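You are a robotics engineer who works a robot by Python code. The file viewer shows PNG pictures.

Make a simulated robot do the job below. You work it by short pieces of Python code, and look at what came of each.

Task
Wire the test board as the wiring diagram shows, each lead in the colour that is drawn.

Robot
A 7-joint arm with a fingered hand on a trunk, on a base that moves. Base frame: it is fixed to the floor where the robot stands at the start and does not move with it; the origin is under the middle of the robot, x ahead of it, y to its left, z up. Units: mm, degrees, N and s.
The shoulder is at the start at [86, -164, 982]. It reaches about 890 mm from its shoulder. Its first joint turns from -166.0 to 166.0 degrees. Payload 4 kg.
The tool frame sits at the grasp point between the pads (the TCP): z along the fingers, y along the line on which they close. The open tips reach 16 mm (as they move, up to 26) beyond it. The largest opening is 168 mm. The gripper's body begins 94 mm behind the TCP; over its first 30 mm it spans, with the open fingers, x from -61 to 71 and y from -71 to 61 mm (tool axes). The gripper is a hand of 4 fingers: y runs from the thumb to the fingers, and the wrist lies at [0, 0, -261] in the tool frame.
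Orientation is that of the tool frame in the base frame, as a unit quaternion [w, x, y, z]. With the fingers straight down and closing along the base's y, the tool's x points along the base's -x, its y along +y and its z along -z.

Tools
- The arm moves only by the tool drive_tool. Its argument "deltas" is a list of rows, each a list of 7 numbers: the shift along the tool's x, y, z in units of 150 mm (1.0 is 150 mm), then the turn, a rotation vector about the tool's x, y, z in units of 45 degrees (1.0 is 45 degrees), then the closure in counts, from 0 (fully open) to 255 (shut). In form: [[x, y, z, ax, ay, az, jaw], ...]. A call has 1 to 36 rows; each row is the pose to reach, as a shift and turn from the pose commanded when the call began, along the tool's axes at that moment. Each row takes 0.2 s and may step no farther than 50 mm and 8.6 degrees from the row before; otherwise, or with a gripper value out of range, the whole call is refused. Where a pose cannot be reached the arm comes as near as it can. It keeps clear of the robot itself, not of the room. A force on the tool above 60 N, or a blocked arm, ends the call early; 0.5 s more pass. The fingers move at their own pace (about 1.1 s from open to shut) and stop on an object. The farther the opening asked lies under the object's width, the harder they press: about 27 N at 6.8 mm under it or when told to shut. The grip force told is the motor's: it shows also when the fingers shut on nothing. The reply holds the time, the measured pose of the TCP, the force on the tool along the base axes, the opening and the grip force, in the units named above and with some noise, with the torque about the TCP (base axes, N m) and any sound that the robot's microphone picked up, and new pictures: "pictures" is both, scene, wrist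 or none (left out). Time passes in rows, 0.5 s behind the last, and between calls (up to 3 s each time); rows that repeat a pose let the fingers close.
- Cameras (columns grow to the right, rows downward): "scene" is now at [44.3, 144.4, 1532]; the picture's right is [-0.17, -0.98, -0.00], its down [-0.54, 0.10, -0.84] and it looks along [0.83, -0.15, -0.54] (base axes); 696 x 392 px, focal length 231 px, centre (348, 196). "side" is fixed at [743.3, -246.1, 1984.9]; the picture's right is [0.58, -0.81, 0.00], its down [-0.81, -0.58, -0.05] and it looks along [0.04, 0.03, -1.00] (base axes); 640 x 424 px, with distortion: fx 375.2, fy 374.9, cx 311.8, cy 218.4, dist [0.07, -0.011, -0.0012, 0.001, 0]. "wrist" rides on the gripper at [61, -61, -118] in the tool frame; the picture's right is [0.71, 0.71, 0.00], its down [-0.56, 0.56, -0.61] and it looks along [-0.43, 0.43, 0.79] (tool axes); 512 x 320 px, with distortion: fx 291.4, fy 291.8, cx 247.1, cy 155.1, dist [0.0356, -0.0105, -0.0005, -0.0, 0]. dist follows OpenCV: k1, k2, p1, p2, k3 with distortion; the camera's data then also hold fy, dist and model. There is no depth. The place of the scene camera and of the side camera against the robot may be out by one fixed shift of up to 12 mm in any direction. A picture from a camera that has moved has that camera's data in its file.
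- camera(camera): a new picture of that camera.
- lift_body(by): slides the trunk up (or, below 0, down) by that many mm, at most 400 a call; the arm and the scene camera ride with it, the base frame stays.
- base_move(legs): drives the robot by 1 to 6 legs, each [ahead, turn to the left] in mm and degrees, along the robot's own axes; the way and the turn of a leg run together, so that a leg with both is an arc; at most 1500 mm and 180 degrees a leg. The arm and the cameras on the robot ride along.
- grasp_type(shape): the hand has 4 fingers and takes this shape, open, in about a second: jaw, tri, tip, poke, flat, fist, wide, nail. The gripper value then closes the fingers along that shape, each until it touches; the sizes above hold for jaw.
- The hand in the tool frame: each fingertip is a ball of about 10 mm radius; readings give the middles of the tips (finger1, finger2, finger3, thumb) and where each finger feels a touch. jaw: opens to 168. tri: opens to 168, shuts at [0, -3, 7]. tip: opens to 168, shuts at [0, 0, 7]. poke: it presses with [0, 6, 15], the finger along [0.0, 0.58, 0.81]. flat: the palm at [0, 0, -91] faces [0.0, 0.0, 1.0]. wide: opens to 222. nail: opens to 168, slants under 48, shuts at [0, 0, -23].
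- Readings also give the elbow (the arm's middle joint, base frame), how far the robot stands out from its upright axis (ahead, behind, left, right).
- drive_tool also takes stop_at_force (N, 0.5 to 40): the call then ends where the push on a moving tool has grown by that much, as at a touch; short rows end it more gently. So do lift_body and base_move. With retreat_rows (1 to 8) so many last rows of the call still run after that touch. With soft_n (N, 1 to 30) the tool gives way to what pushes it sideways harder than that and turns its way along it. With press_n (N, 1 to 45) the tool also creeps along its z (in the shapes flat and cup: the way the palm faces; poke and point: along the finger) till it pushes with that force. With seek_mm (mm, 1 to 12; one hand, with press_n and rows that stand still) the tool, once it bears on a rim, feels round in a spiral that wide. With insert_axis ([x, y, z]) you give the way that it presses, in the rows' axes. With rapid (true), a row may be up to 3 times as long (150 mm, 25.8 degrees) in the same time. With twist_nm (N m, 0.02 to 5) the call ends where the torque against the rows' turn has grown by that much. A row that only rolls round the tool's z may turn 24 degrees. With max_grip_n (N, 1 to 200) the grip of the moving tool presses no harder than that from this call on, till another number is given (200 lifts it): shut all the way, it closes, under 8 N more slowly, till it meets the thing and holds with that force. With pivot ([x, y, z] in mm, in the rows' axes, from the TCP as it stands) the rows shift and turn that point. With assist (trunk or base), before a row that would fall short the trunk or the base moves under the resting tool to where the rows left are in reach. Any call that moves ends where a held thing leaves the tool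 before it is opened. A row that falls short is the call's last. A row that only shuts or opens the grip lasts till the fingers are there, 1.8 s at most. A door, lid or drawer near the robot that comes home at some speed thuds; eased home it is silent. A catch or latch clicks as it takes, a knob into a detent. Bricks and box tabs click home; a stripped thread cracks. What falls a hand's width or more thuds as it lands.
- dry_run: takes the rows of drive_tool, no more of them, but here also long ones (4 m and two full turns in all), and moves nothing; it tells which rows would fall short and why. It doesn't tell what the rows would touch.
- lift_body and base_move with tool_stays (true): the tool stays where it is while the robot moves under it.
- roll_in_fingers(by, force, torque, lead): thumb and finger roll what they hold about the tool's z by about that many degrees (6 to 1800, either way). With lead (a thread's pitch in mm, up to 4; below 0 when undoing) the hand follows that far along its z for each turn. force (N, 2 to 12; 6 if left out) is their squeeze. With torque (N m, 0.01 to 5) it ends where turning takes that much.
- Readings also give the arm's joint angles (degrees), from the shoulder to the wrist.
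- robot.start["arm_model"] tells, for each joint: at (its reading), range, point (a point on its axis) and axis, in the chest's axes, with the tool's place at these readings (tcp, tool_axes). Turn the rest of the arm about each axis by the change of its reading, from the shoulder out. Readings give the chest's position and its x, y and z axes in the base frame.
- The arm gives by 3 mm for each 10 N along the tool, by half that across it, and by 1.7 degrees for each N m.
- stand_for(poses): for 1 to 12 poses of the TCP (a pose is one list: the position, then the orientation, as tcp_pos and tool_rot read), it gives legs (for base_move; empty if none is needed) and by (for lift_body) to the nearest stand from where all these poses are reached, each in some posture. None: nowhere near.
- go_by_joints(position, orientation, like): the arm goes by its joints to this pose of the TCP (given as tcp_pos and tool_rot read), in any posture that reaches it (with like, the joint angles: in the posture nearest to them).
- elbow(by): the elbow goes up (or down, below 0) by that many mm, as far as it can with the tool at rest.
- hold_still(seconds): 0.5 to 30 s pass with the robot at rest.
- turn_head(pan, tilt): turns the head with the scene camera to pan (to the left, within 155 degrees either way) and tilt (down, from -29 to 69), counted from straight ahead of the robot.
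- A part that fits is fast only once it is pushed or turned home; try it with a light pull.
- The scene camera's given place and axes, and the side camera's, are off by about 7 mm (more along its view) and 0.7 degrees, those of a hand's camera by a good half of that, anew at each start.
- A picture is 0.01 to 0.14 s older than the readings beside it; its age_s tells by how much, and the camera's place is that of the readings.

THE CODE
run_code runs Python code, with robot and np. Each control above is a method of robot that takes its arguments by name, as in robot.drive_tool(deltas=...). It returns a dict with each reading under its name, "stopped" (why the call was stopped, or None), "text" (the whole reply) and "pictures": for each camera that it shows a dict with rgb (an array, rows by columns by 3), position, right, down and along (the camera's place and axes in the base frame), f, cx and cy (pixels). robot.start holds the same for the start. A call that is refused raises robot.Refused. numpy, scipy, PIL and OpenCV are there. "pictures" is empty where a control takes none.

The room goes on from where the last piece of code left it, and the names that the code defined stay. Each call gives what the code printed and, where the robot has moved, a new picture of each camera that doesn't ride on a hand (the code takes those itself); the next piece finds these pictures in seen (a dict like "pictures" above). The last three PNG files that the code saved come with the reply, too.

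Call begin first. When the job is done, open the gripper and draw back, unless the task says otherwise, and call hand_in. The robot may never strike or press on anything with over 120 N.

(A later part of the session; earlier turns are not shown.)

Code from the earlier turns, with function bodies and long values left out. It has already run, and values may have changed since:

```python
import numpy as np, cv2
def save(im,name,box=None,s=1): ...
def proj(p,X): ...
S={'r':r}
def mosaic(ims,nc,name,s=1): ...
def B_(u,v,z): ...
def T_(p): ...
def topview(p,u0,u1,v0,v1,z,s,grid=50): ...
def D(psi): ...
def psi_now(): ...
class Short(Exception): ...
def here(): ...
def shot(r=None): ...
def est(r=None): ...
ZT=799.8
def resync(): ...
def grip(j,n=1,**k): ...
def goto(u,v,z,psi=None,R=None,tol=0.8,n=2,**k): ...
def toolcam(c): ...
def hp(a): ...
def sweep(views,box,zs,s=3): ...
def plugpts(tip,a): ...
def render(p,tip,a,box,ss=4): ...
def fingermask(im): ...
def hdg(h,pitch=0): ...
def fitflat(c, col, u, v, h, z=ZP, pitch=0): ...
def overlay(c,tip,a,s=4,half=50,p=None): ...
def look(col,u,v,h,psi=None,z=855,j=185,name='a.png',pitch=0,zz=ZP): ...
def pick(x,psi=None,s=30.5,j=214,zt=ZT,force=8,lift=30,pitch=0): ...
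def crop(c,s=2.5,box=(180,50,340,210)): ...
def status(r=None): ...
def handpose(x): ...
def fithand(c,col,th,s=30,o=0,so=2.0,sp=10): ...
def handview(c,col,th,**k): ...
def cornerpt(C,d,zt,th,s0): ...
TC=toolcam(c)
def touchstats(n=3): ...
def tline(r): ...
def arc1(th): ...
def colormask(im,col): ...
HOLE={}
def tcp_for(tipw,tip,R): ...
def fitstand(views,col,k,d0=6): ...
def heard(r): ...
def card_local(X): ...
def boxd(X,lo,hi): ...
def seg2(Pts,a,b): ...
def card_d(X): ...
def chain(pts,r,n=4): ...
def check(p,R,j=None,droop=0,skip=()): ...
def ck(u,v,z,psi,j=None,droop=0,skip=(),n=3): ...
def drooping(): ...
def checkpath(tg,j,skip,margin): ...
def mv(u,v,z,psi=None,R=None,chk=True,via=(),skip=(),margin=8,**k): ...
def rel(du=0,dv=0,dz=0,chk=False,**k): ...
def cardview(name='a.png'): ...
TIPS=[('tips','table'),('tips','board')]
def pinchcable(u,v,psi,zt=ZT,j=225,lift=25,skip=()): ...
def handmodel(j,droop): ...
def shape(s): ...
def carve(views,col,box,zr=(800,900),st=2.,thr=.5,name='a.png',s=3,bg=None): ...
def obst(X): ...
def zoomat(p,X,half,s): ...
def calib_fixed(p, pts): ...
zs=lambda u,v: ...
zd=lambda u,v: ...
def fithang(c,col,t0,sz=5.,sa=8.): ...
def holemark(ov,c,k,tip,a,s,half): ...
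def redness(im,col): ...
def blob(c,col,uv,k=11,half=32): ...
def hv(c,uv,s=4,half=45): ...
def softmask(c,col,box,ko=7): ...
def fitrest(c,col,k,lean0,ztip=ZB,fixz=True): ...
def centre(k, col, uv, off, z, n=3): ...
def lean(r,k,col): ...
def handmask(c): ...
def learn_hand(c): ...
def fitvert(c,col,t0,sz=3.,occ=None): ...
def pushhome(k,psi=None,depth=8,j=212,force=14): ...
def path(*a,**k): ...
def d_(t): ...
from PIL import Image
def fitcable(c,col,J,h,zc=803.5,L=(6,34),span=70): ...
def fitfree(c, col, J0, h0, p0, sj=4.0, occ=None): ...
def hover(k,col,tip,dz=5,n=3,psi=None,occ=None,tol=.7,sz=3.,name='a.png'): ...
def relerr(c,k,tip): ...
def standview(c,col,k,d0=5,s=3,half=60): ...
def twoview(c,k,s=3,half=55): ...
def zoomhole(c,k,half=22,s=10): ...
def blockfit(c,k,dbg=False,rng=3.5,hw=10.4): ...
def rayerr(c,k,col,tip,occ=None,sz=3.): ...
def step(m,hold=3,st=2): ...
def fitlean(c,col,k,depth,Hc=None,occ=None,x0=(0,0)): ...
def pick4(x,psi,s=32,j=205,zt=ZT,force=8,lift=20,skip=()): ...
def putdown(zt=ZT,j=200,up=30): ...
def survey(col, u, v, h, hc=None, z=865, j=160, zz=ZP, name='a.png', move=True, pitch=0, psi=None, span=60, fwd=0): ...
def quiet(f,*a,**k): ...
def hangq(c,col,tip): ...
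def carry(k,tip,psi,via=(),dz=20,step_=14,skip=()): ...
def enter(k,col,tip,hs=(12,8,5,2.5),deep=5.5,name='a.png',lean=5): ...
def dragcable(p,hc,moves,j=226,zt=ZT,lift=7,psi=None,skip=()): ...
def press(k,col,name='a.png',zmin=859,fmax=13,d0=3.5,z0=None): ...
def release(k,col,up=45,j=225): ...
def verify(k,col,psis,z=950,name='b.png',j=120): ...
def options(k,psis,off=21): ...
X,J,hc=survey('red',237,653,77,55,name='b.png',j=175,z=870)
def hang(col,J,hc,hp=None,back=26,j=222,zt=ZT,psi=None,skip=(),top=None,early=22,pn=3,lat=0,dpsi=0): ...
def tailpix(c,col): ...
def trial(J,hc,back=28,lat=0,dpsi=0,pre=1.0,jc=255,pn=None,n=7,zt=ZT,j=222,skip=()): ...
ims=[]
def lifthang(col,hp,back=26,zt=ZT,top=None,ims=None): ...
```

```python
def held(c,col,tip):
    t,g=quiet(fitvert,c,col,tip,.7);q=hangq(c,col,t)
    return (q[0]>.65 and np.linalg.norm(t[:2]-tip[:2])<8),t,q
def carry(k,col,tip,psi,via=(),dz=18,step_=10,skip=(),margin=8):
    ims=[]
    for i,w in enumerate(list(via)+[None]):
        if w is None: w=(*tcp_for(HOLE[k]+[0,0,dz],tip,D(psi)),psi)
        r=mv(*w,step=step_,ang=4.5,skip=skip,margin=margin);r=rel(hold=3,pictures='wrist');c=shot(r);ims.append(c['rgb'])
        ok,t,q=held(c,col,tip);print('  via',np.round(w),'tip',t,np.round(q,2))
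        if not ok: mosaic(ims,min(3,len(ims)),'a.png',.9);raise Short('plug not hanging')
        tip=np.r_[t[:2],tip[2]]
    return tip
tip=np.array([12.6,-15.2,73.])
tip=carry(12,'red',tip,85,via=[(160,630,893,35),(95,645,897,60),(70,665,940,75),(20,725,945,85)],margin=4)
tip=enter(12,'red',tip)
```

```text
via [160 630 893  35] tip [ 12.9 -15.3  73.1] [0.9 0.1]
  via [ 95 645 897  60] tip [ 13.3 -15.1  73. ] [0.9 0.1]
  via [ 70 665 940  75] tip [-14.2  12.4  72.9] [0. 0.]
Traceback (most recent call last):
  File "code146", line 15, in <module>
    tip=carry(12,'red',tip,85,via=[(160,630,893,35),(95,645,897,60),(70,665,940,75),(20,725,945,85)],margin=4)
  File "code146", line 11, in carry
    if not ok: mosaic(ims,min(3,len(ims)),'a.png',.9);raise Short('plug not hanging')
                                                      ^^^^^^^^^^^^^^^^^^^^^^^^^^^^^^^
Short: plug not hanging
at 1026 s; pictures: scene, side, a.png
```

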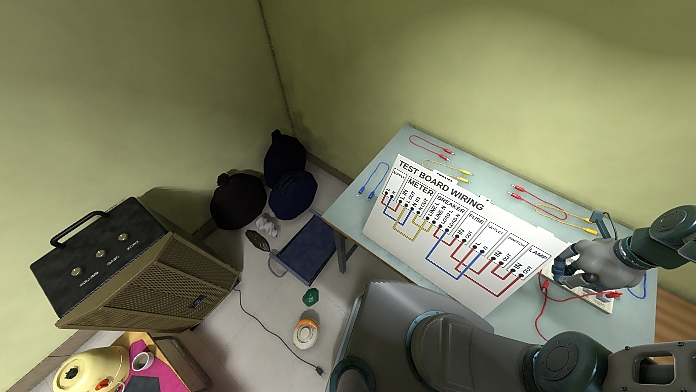

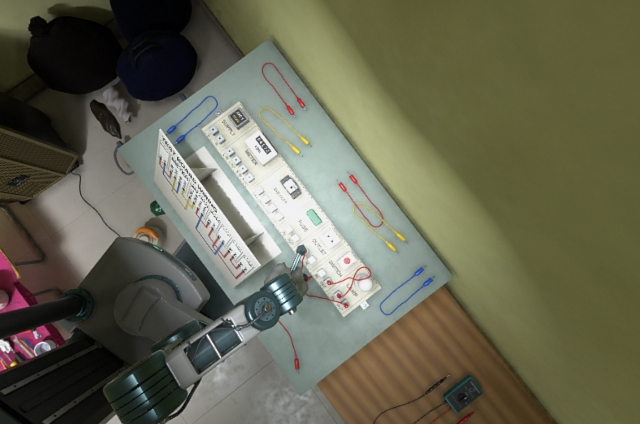

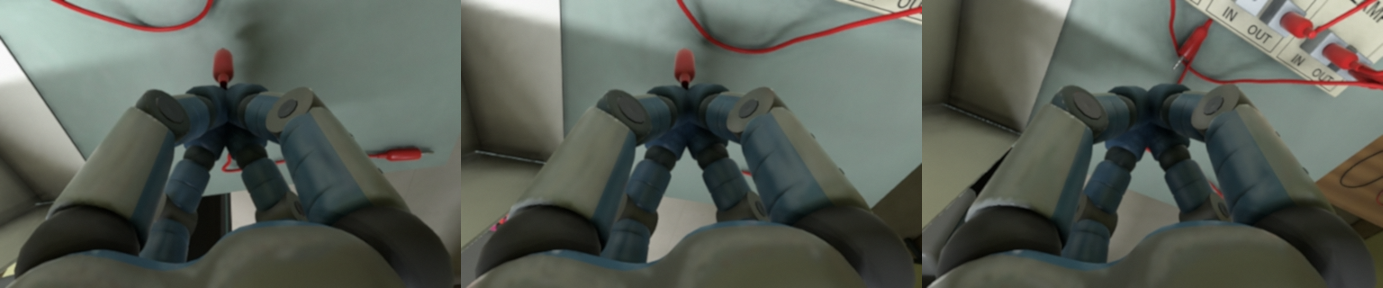

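```python
r=mv(95,690,930,45,j=120,step=20,hold=2,pictures='wrist');c1=shot(r)
r=mv(160,690,1010,45,j=0,step=25,hold=2,pictures='wrist');c2=shot(r)
Image.fromarray(np.hstack([topview(c1,20,160,620,760,806,5,25),topview(c2,0,350,460,740,803,2.5,50)])).save('a.png')
```

```text
at 1031 s; pictures: scene, side, a.png
```

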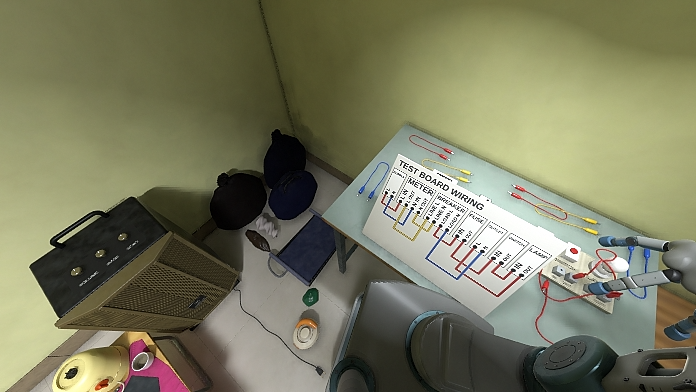

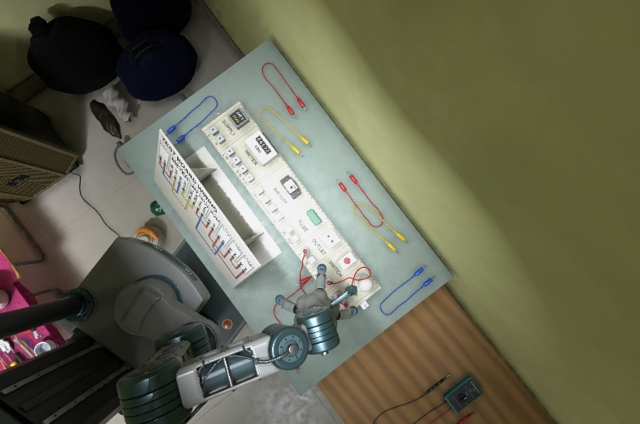

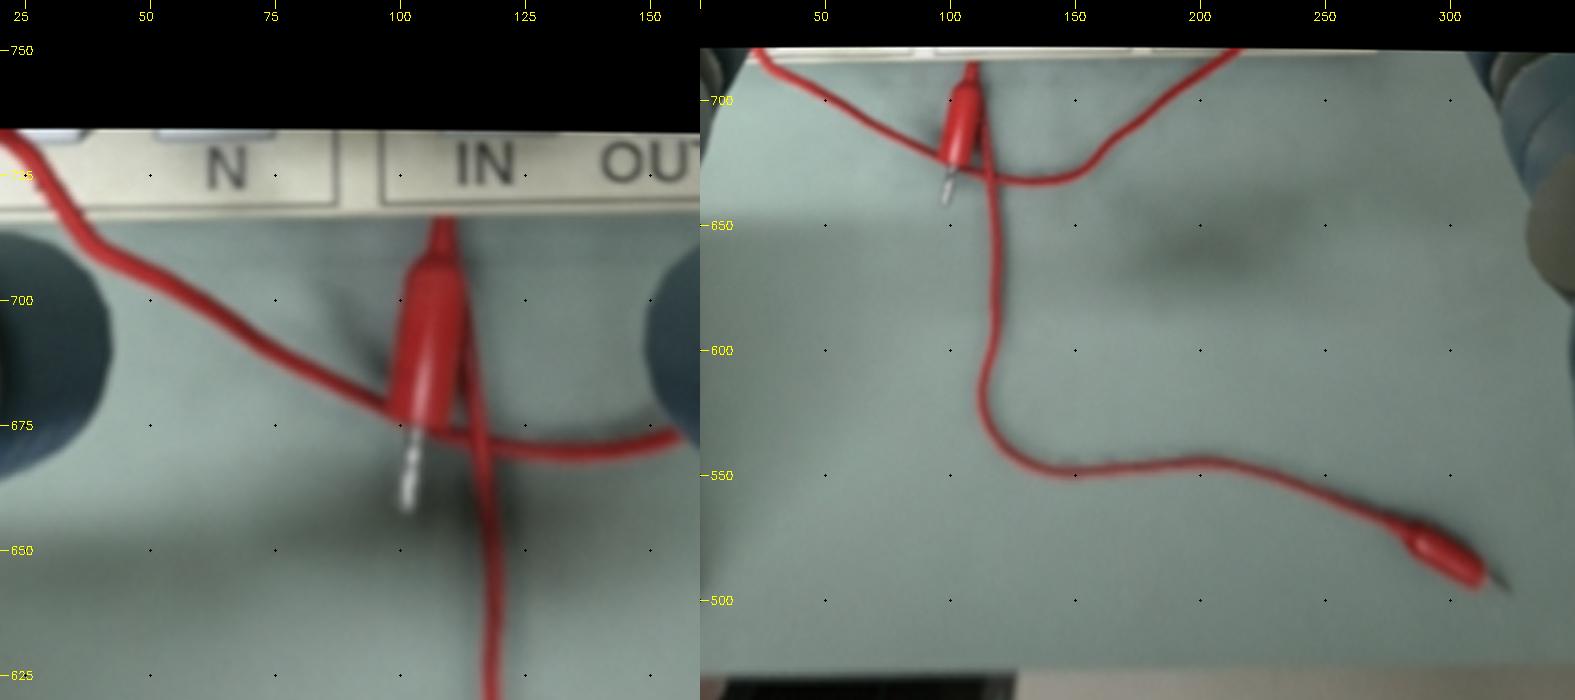

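```python
def tailpick(col,X,back=11,j=220,zt=ZT,psi=None,skip=(),lift=24,pre=.5,early=22,mg=200):
    a=T_(hdg(X[2]))[:2];g=X[:2]-(27+back)*a
    if psi is None: psi=(X[2]-45+35)%360-35
    goto(g[0],g[1],zt+32,psi,j=j,step=12,hold=1,skip=TIPS+list(skip),tol=.7)
    r=quiet(mv,g[0],g[1],zt+12,chk=False,step=3,stop_at_force=2,pictures='wrist');ims=[crop(shot(r),2,(150,0,350,200))]
    if est()[2]>zt+early: status();mosaic(ims,1,'a.png');raise Short('early')
    if pre: rel(dz=-pre)
    r=grip(255,7,max_grip_n=mg);print('shut z%.1f F%.1f'%(est()[2],T_(r['force'])[2]),np.round(r['fingertips']).astype(int).tolist(),r.get('touch'))
    resync();r=quiet(rel,dz=lift,step=4,hold=2,pictures='wrist');resync();c=shot(r);ims.append(crop(c,2,(150,0,350,200)))
    tip,ax=fitfree(c,col,[back*.6,-back*.6,14],-45,5);ims.append(overlay(c,tip,ax,3,60,p=TC));mosaic(ims,3,'a.png');status()
    return tip,ax
grip(170,4)
mv(280,540,900,0,step=25)
X,J,hc=survey('red',298,518,-28,-25,name='b.png',j=175,psi=-30)
print([l for l in S['r']['text'].split('\n') if 'joints allow' in l],psi_now())
```

```text
plug [296.7 519.1 -30.3] q 0.96 joint [273.3 532.7 806. ] cable heading -19 through [273.2 532.3] q 0.92
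["joints allow a turn about the tool's z of: [20.0, -250.0]"] -30.00000000000001
at 1037 s; pictures: scene, side, b.png
```

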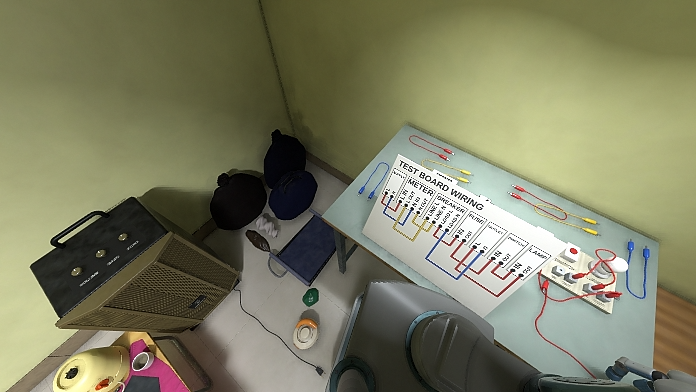

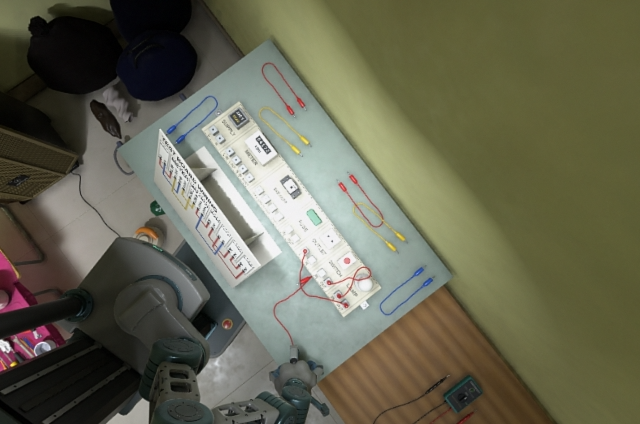

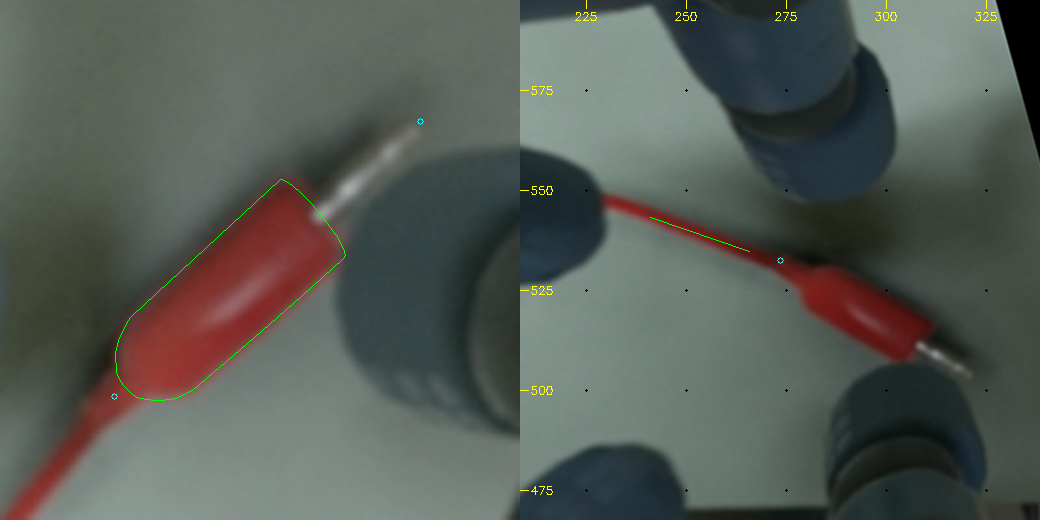

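```python
def tailpick(col,X,back=11,j=220,zt=ZT,psi=None,skip=(),lift=24,pre=.5,early=22,mg=200,side=0):
    a=T_(hdg(X[2]))[:2];g=X[:2]-(27+back)*a
    if psi is None: psi=(X[2]-45+side+35)%360-35
    goto(g[0],g[1],zt+32,psi,j=j,step=12,hold=1,skip=TIPS+list(skip),tol=.7)
    r=quiet(mv,g[0],g[1],zt+12,chk=False,step=3,stop_at_force=2,pictures='wrist');bx=(130,0,370,240);ims=[crop(shot(r),1.7,bx)]
    if est()[2]>zt+early: status();mosaic(ims,1,'a.png');raise Short('early')
    if pre: rel(dz=-pre)
    r=grip(255,7,max_grip_n=mg);print('shut z%.1f F%.1f'%(est()[2],T_(r['force'])[2]),np.round(r['fingertips']).astype(int).tolist(),r.get('touch'))
    resync();r=quiet(rel,dz=lift,step=4,hold=2,pictures='wrist');resync();c=shot(r);ims.append(crop(c,1.7,bx));status()
    mosaic(ims,2,'a.png');return c
c=tailpick('red',X,side=90)
```

```text
shut z820.5 F7.6 [[8, 0, 9], [0, 8, 9], [-9, 0, 10], [0, -8, 10]] None
at [264.1 539.7 840.7] gap 0.2 grip 26.8 F [-0.1  0.2 -0.2] tips [[9, 0, 8], [1, 8, 8], [-9, 0, 9], [0, -9, 9]] touch None
at 1046 s; pictures: scene, side, a.png
```

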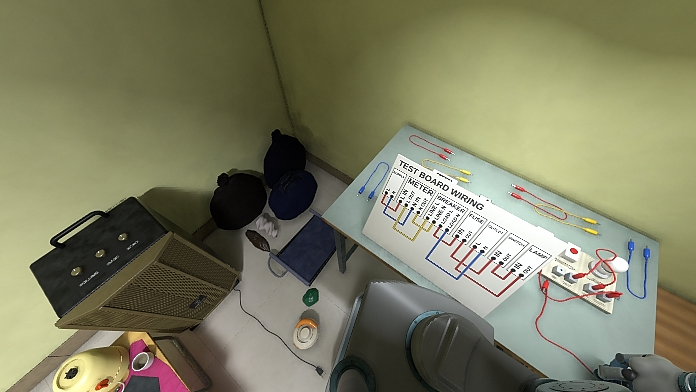

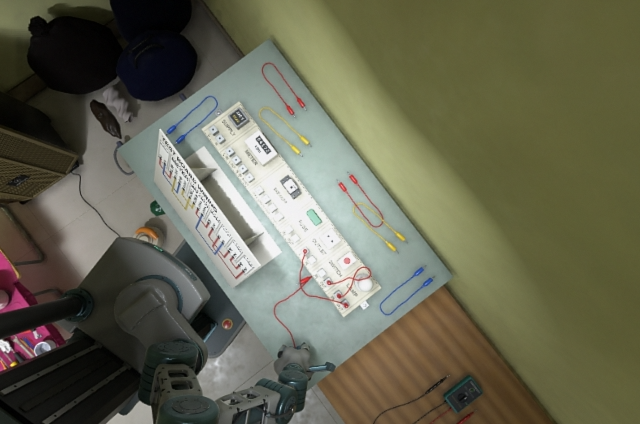

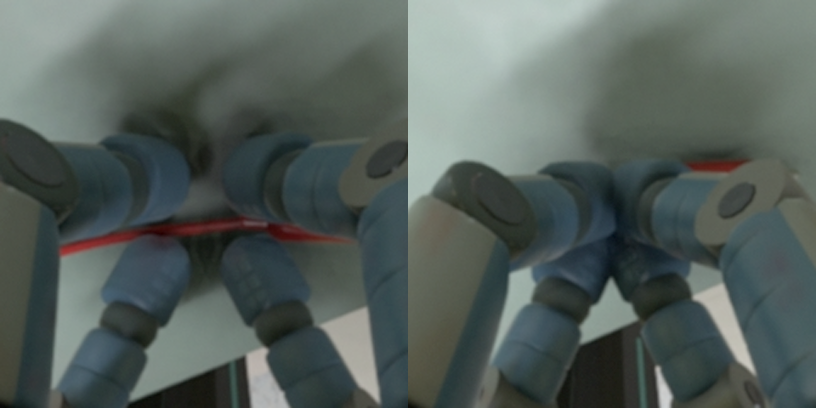

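```python
d=-T_(hdg(60))*14
c=step([d[0],d[1],0],2,5);save(c['rgb'],'a.png',s=2)
```

```text
at 1049 s; pictures: scene, side, a.png
```

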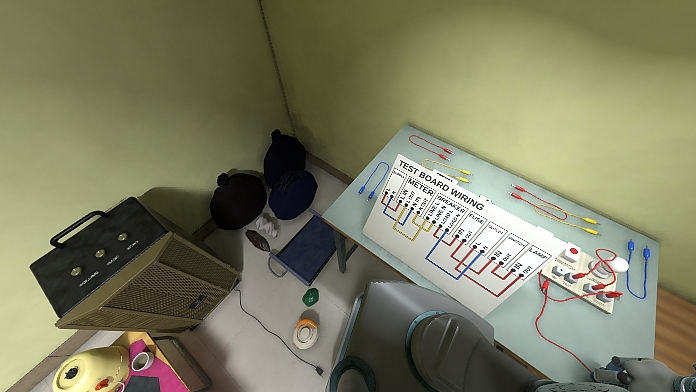

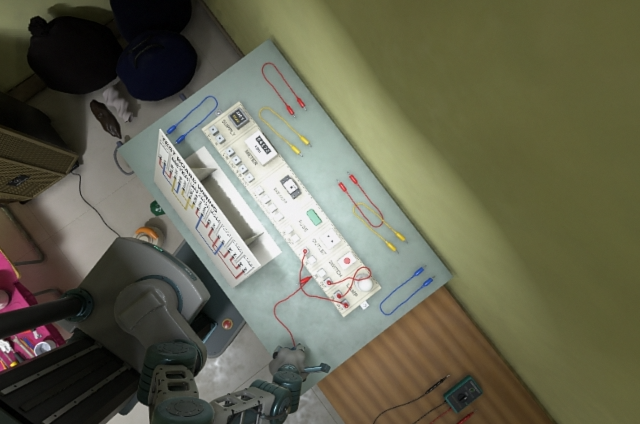

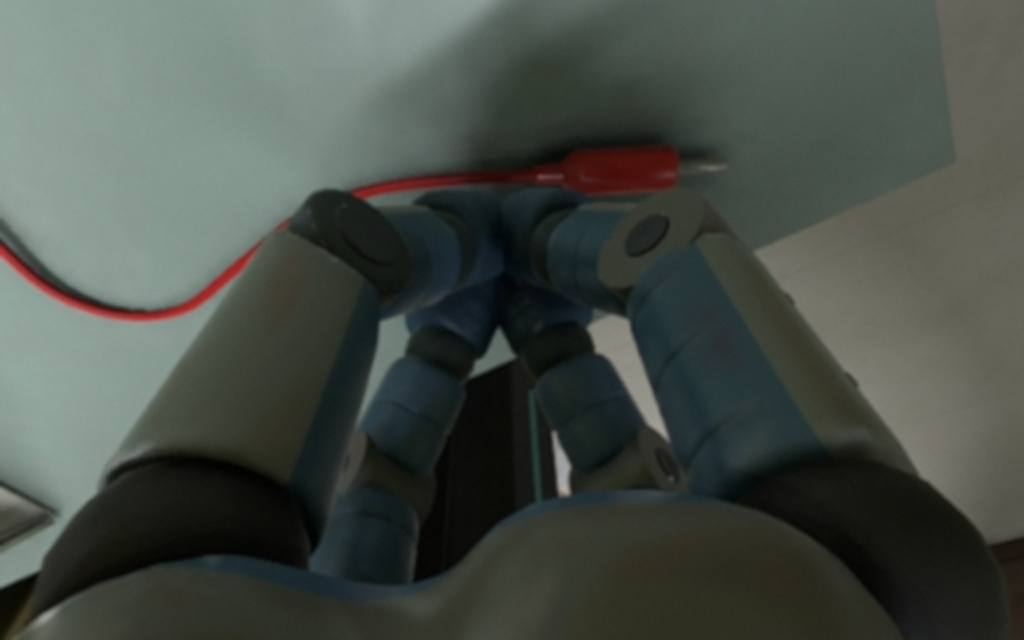

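```python
r=grip(175,3,max_grip_n=200);r=rel(dz=25,step=10)
X,J,hc=survey('red',296,519,-30,-20,name='b.png',j=175,psi=15,move=False)
def softpick(g,psi,mg=4,j=222,zt=ZT,lift=22,skip=(),up=0,n=8,jc=255):
    goto(g[0],g[1],zt+30,psi,j=j,step=12,hold=1,skip=TIPS+list(skip),tol=.7)
    r=quiet(mv,g[0],g[1],zt+12,chk=False,step=3,stop_at_force=2,pictures='wrist');bx=(130,0,370,240);ims=[crop(shot(r),1.5,bx)];z1=est()[2]
    if z1>zt+22: status();mosaic(ims,1,'a.png');raise Short('early')
    if up: rel(dz=up)
    r=grip(jc,n,max_grip_n=mg,pictures='wrist');ims.append(crop(shot(r),1.5,bx));print('seated %.1f'%z1);status()
    resync();r=quiet(rel,dz=lift,step=4,hold=2,pictures='wrist');resync();c=shot(r);ims.append(crop(c,1.5,bx));status()
    mosaic(ims,3,'a.png');return c
a=T_(hdg(X[2]))[:2]
c=softpick(X[:2]-(27+7)*a,X[2]+45,mg=4,j=218)
```

```text
plug [275.3 534.9 -27.4] q 0.48 joint [251.4 547.3 806. ] cable heading -6 through [251.4 547.3] q 0.13
seated 817.5
at [246.2 551.8 820.5] gap 0.0 grip 4.2 F [0.7 0.2 5.6] tips [[10, -1, 10], [0, 11, 9], [-11, 0, 11], [0, -10, 11]] touch None 
at [244.6 549.9 839.7] gap 0.0 grip 4.2 F [-0.4 -0.2 -0.1] tips [[10, 0, 9], [0, 11, 9], [-11, 0, 9], [0, -10, 9]] touch None
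at 1061 s; pictures: scene, side, b.png, a.png
```

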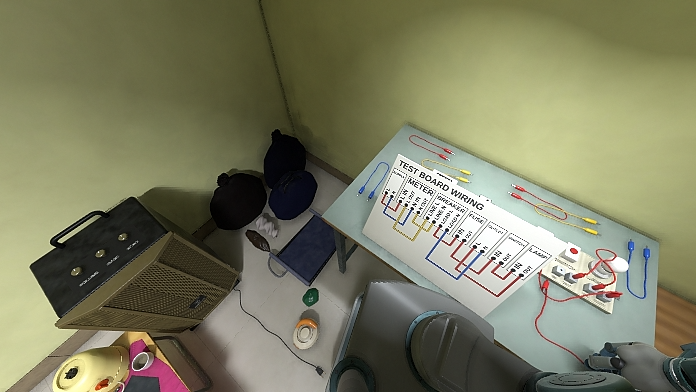

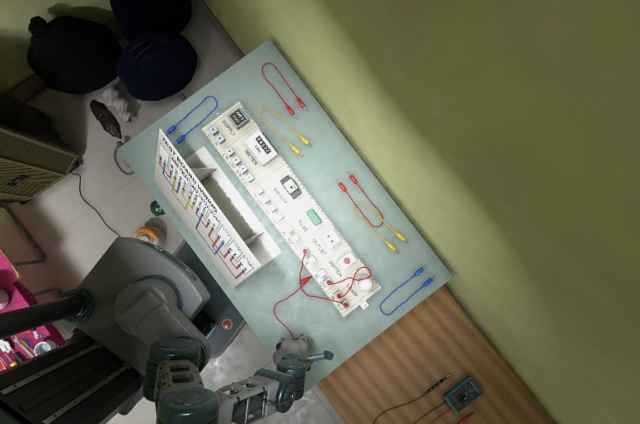

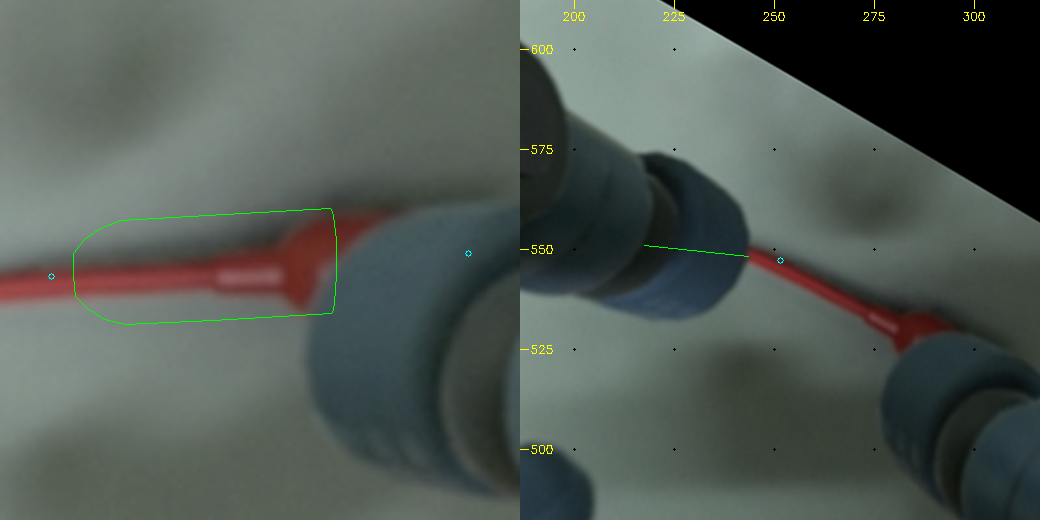

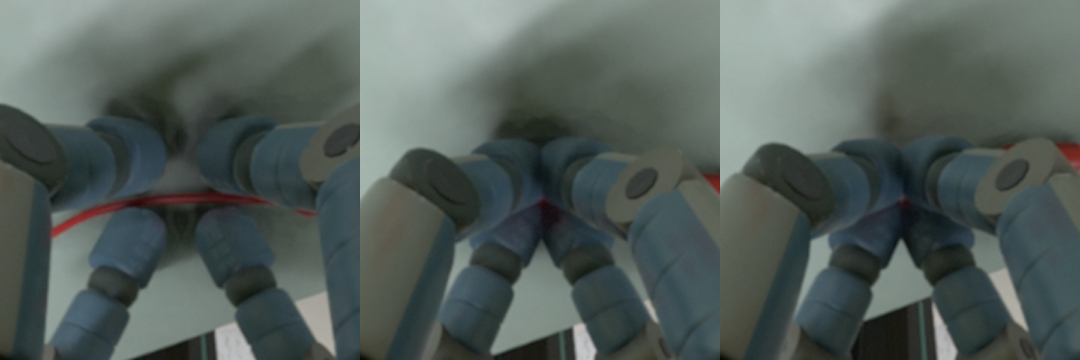

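```python
c=step([8,-4,25],2,6);ims=[crop(c,2.5,(130,0,390,240))];status()
c=step([0,0,27],4,6);ims.append(crop(c,2.5,(130,0,390,240)));status();mosaic(ims,2,'a.png')
```

```text
at [252.  545.8 864.3] gap 0.0 grip 4.0 F [ 0.2 -0.2 -0. ] tips [[10, 0, 9], [0, 11, 9], [-11, 0, 9], [0, -10, 9]] touch None 
at [252.6 548.1 891.4] gap 0.0 grip 4.2 F [-0.   0.2  0.1] tips [[10, 0, 9], [0, 11, 9], [-11, 0, 9], [0, -10, 9]] touch None
at 1067 s; pictures: scene, side, a.png
```

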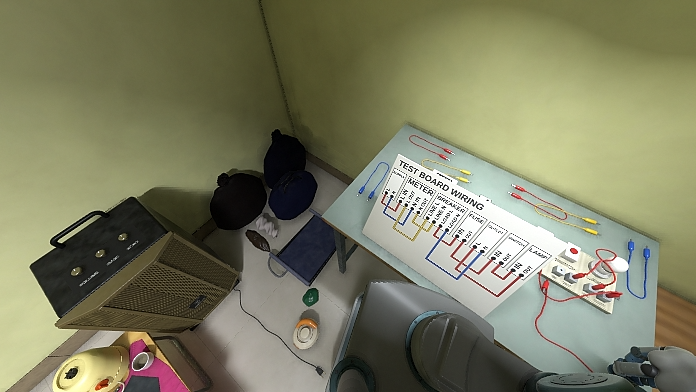

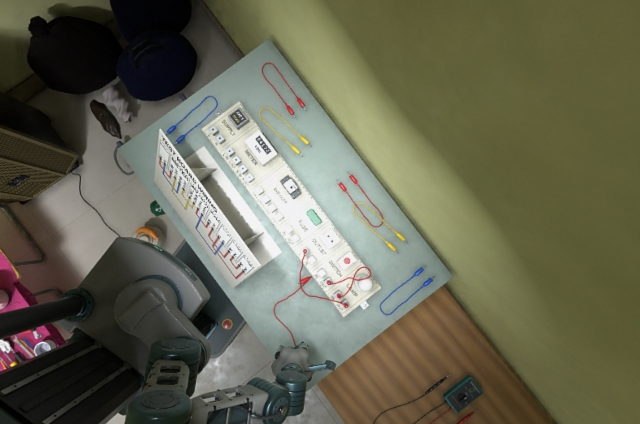

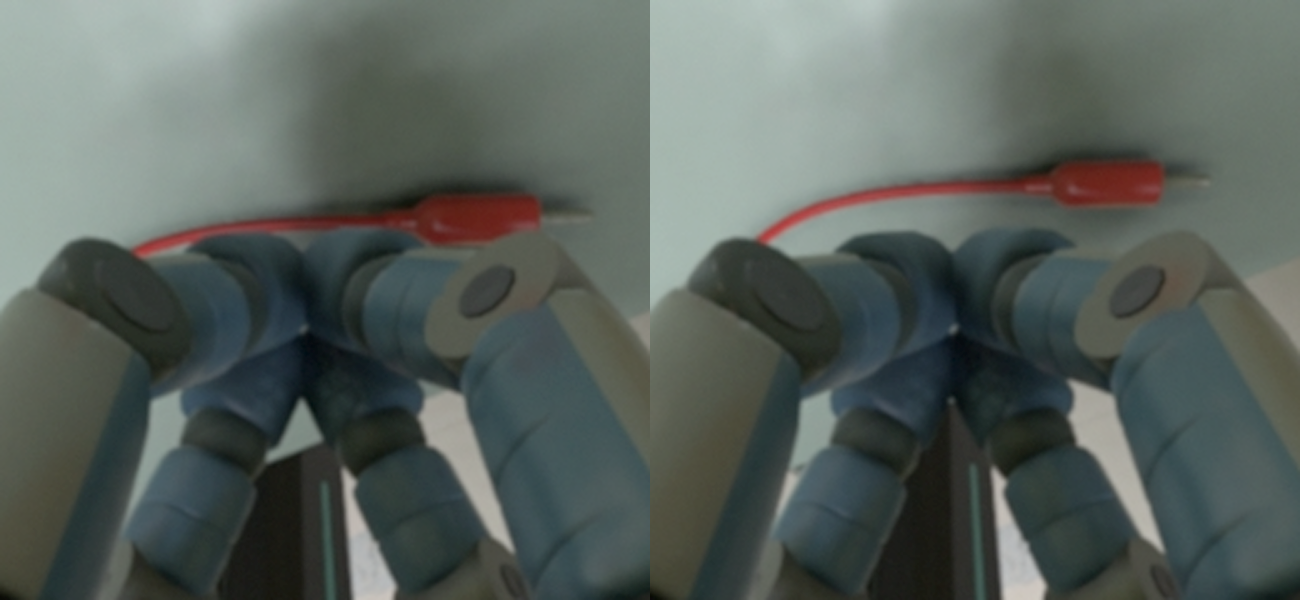

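```python
r=grip(150,4,max_grip_n=200)
r=mv(272,520,865,15,hold=2,pictures='wrist')
X,J,hc=survey('red',296,519,-30,-20,name='b.png',psi=15,move=False)
assert abs(X[0]-296)<8
a=T_(hdg(X[2]))[:2]
c=softpick(X[:2]-(27+6)*a,X[2]+45,mg=8,j=215,up=1.5)
d=-T_(hdg(60))*12;c=step([d[0],d[1],0],2,5);save(c['rgb'],'c.png',s=1.5)
```

```text
plug [295.7 526.6 -26. ] q 0.96 joint [271.4 538.4 806. ] cable heading -22 through [271.4 538.4] q 0.46
seated 817.2
at [263.6 539.6 819.1] gap 0.1 grip 8.0 F [-0.8 -0.2  2.7] tips [[11, 0, 6], [0, 11, 6], [-10, 0, 9], [0, -10, 9]] touch None 
at [265.7 539.5 840.6] gap 0.1 grip 7.9 F [-0.2 -0.2 -0.1] tips [[11, 0, 6], [0, 11, 6], [-10, 0, 9], [0, -10, 9]] touch None
at 1082 s; pictures: scene, side, b.png, a.png, c.png
```

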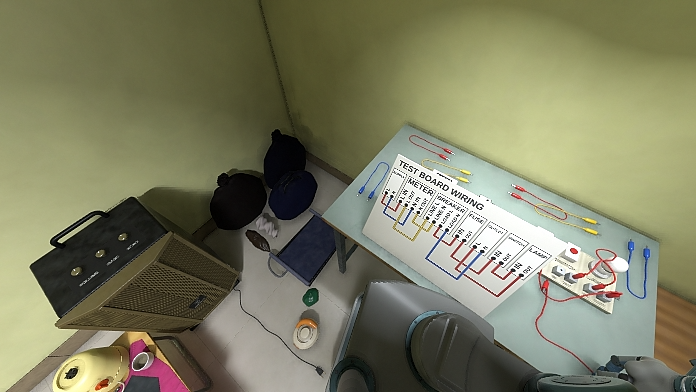

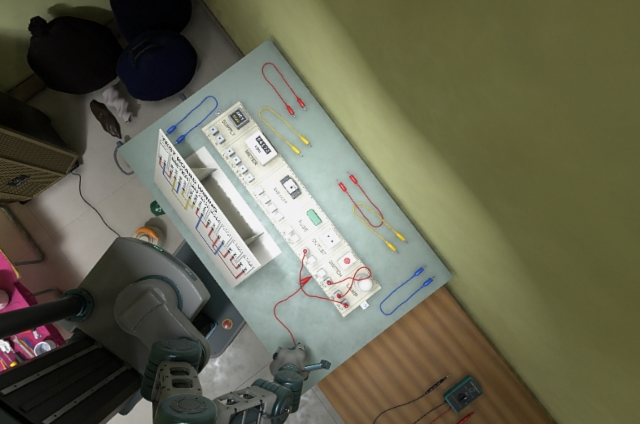

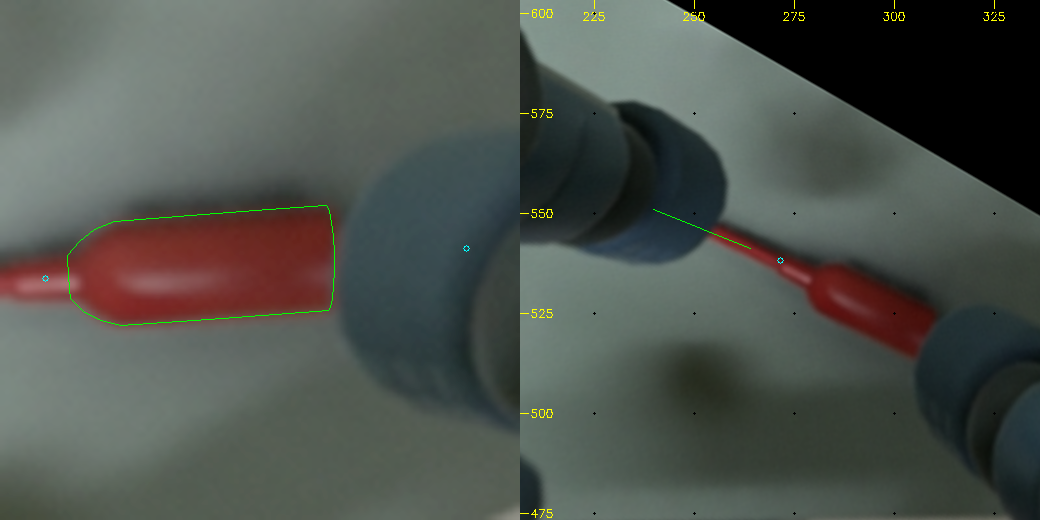

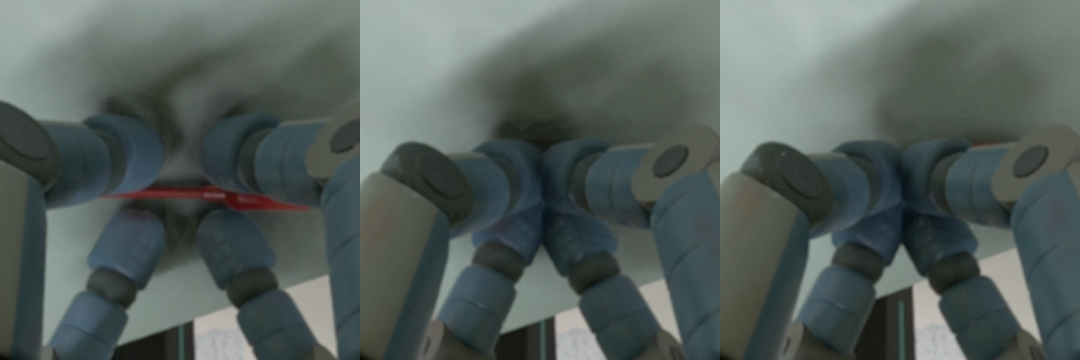

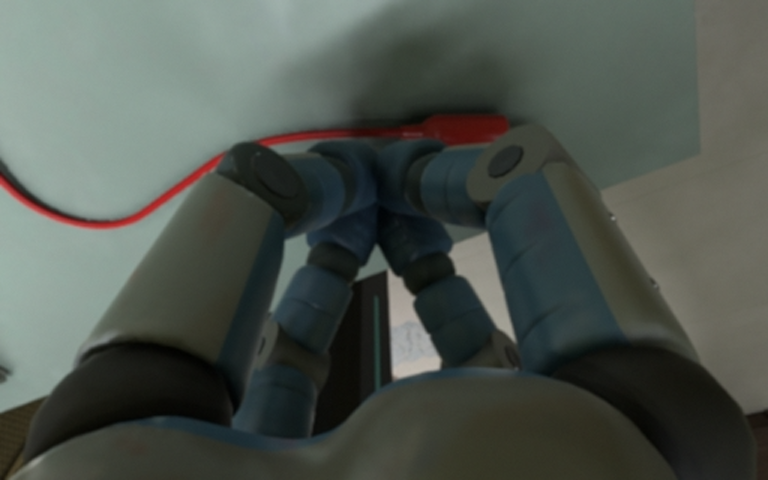

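```python
def dragcable(p,hc,moves,j=224,zt=ZT,lift=1.5,psi=None,skip=(),pre=1.,name='b.png'):
    if psi is None: psi=(hc-45+35)%360-35
    goto(p[0],p[1],zt+30,psi,j=j,step=12,hold=1,skip=TIPS+list(skip),tol=.8)
    r=quiet(mv,p[0],p[1],zt+12,chk=False,step=3,stop_at_force=2,pictures='wrist');ims=[shot(r)['rgb']]
    if est()[2]>zt+22: status();mosaic(ims,1,'a.png');raise Short('early')
    rel(dz=-pre);r=grip(255,7,max_grip_n=200);z=est()[2];resync()
    for i in range(6):
        r=quiet(rel,dz=1.5,hold=1)
        if T_(r['force'])[2]<2:break
    resync();rel(dz=lift)
    for w in moves:
        r=mv(w[0],w[1],here()[2] if w[2] is None else w[2],*w[3:],step=8,ang=4,skip=TIPS+list(skip),pictures='wrist');ims.append(shot(r)['rgb'])
    mosaic(ims,len(ims),name,.9)
grip(200,3,max_grip_n=200);mv(250,540,870,15);mv(118,640,870,45,j=224,step=25)
dragcable((118.5,640),92,[(124,600,None),(130,555,None)])
r=grip(205,3);rel(dz=50,step=10);resync()
r=mv(150,690,1010,45,j=120,step=25);r=rel(j=0,hold=3,pictures='wrist');c2=shot(r)
Image.fromarray(topview(c2,0,350,460,740,803,2.5,50)).save('a.png')
```

```text
at 1104 s; pictures: scene, side, b.png, a.png
```

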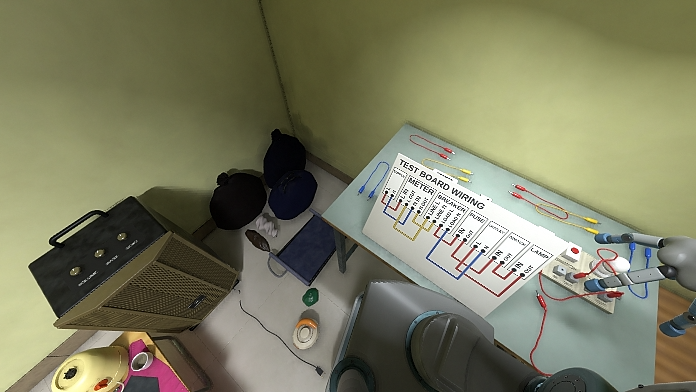

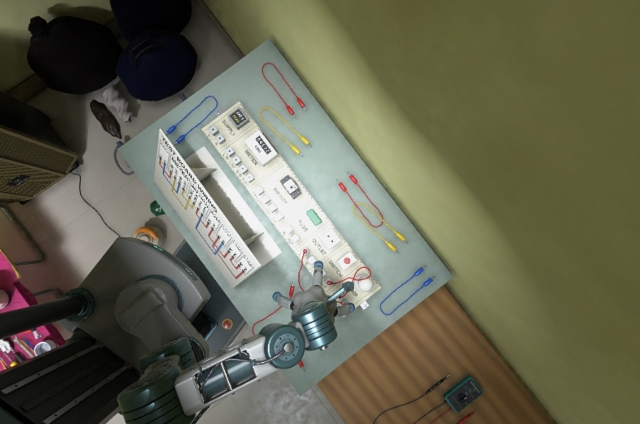

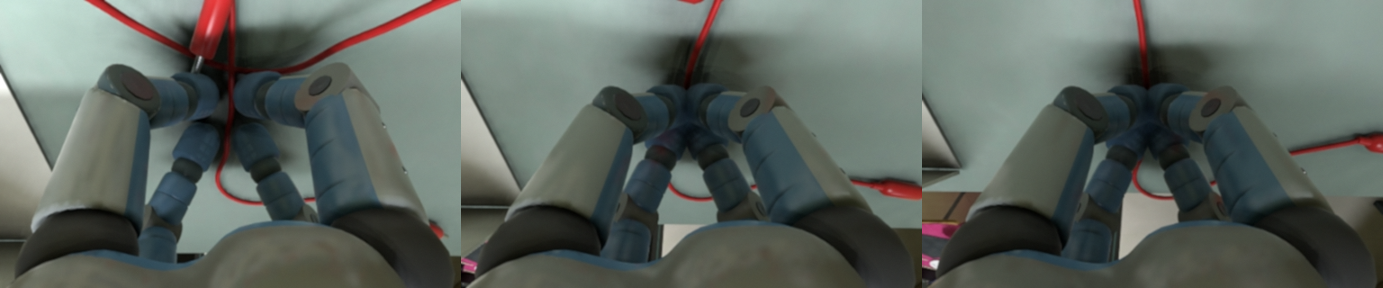

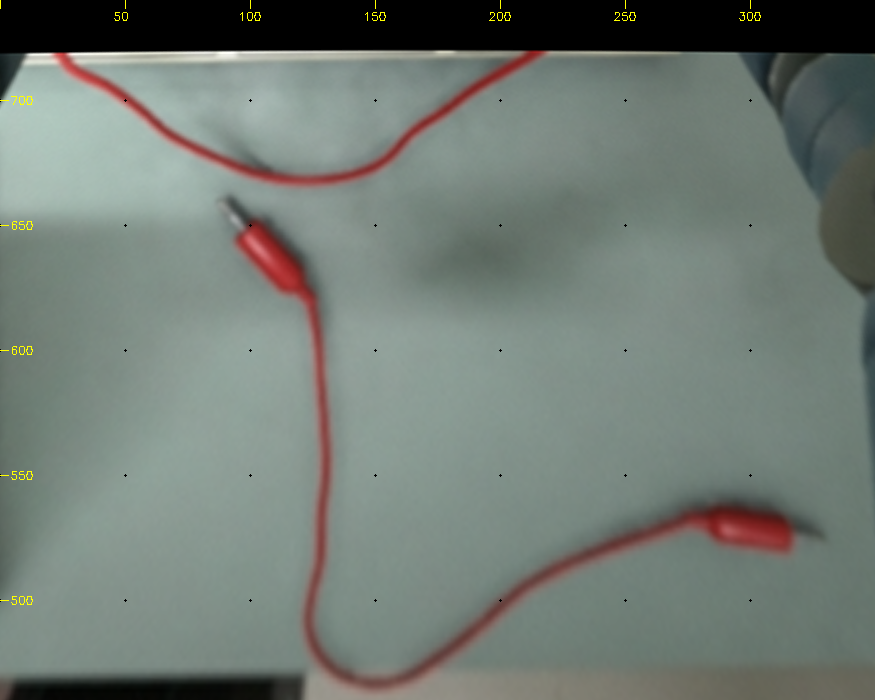

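```python
def jointpix(c,col,Jw):
    return proj(c,B_(*Jw))[0]
def hang(col,J,hc,hp=None,back=29,j=222,zt=ZT,psi=None,skip=(),top=None,early=22,pre=1.5,lat=0,dpsi=0,tries=1):
    a=T_(hdg(hc))[:2];g=np.array(J[:2])-back*a+lat*np.array([-a[1],a[0]])
    if psi is None: psi=(hc-45+35)%360-35+dpsi
    goto(g[0],g[1],zt+28,psi,j=j,step=10,hold=1,skip=TIPS+list(skip),tol=.7)
    r=quiet(mv,g[0],g[1],zt+12,chk=False,step=3,stop_at_force=2,pictures='wrist');c0=shot(r);ims=[crop(c0,2,(150,0,350,200))]
    if est()[2]>zt+early: status();mosaic(ims,1,'a.png');raise Short('early')
    r=rel(dz=-pre,hold=1);s1='seated at %s F%.1f'%(est(),T_(r['force'])[2])
    r=grip(255,7,max_grip_n=200);print(s1,'| shut z%.1f F%.1f'%(est()[2],T_(r['force'])[2]),np.round(r['fingertips']).astype(int).tolist())
    resync();r=quiet(rel,dz=27,step=4,pictures='wrist');resync();ims.append(crop(shot(r),2,(150,0,350,200)))
    return lifthang(col,hc if hp is None else hp,back-2,zt,top,ims)
grip(175,4)
X,J,hc=survey('red',298,528,-8,20,name='b.png',j=175,z=870)
tip=hang('red',J,hc,X[2])
```

```text
plug [298.5 530.4  -7.4] q 0.96 joint [271.8 533.8 806. ] cable heading 24 through [272.2 532.9] q 0.92
seated at [244.8 521.8 817.6] F7.3 | shut z820.1 F12.6 [[10, 0, 9], [0, 8, 9], [-10, 0, 9], [0, -8, 9]]
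hanging tip [ 17.3 -19.   74.8] offset 25.7 q [0.9 0.2] at [259.1 519.4 890.3] [[10, 0, 9], [0, 8, 9], [-10, 0, 9], [-1, -6, 9]]
at 1121 s; pictures: scene, side, b.png, a.png
```

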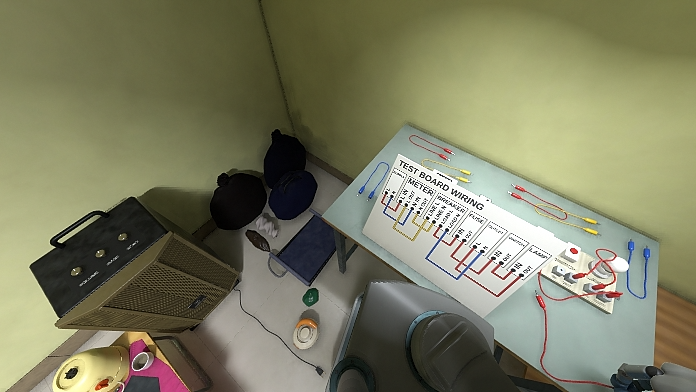

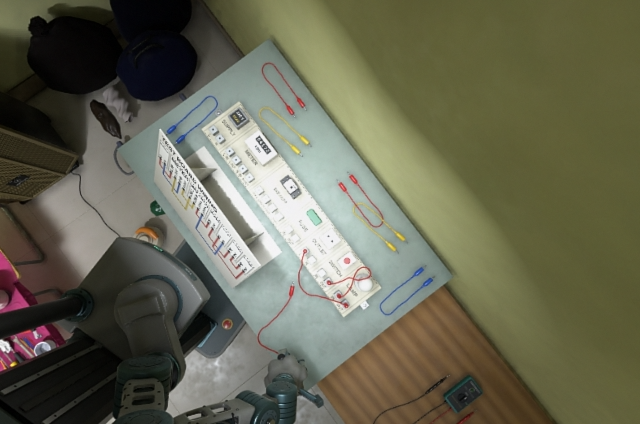

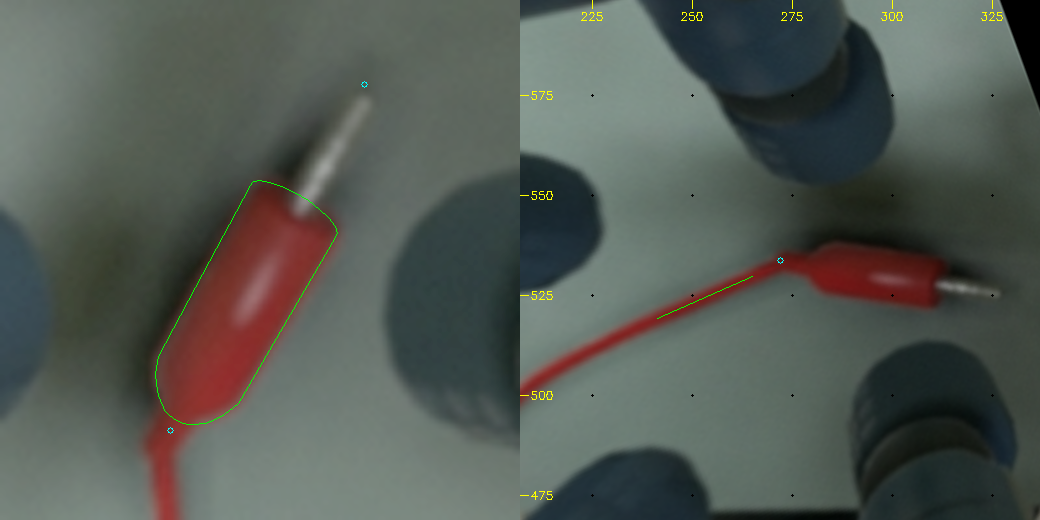

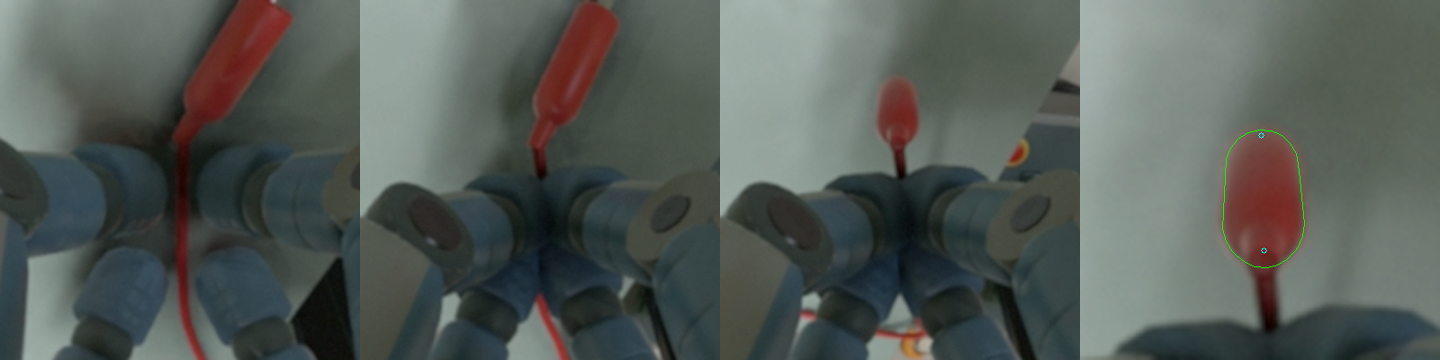

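```python
tip=np.array([17.6,-19.3,73.])
tip=carry(15,'red',tip,15,via=[(235,575,890,-5),(165,635,892,10),(125,680,925,15)],dz=16)
tip=enter(15,'red',tip)
```

```text
via [235 575 890  -5] tip [ 18.1 -19.2  72.9] [0.9 0.1]
  via [165 635 892  10] tip [ 18.4 -18.7  73. ] [0.9 0.1]
  via [125 680 925  15] tip [ 16.1 -15.8  72.7] [1.  0.6]
  via [105. 728. 927.  15.] tip [ 18.4 -18.6  73.1] [0.9 0.1]
  tip [ 18.4 -18.6  73. ] height 17.0 ray err [2.9 1.2] block [1.5 0.4] 0.14
  tip [ 18.4 -18.6  73. ] height 12.4 ray err [-0.7 -0. ] block [1.6 1. ] 0.13
  tip [ 18.6 -18.8  73. ] height 9.0 ray err [ 1.1 -0.1] block [1.2 0.8] 0.14
  tip [ 18.6 -18.8  73. ] height 4.3 ray err [-1.   0.2] block [0.2 0.2] 0.17
  tip [ 19.  -19.2  73. ] height 1.8 ray err [-0.1  0.5] block [0.2 1.7] 0.16
  tip [ 18.7 -18.9  73. ] height -5.2 ray err [-1.6 -1.4] block [1.4 0.2] 0.21
at [102.  720.9 904.5] F [-0.2  0.2 -0.1]
at 1141 s; pictures: scene, side, a.png
```

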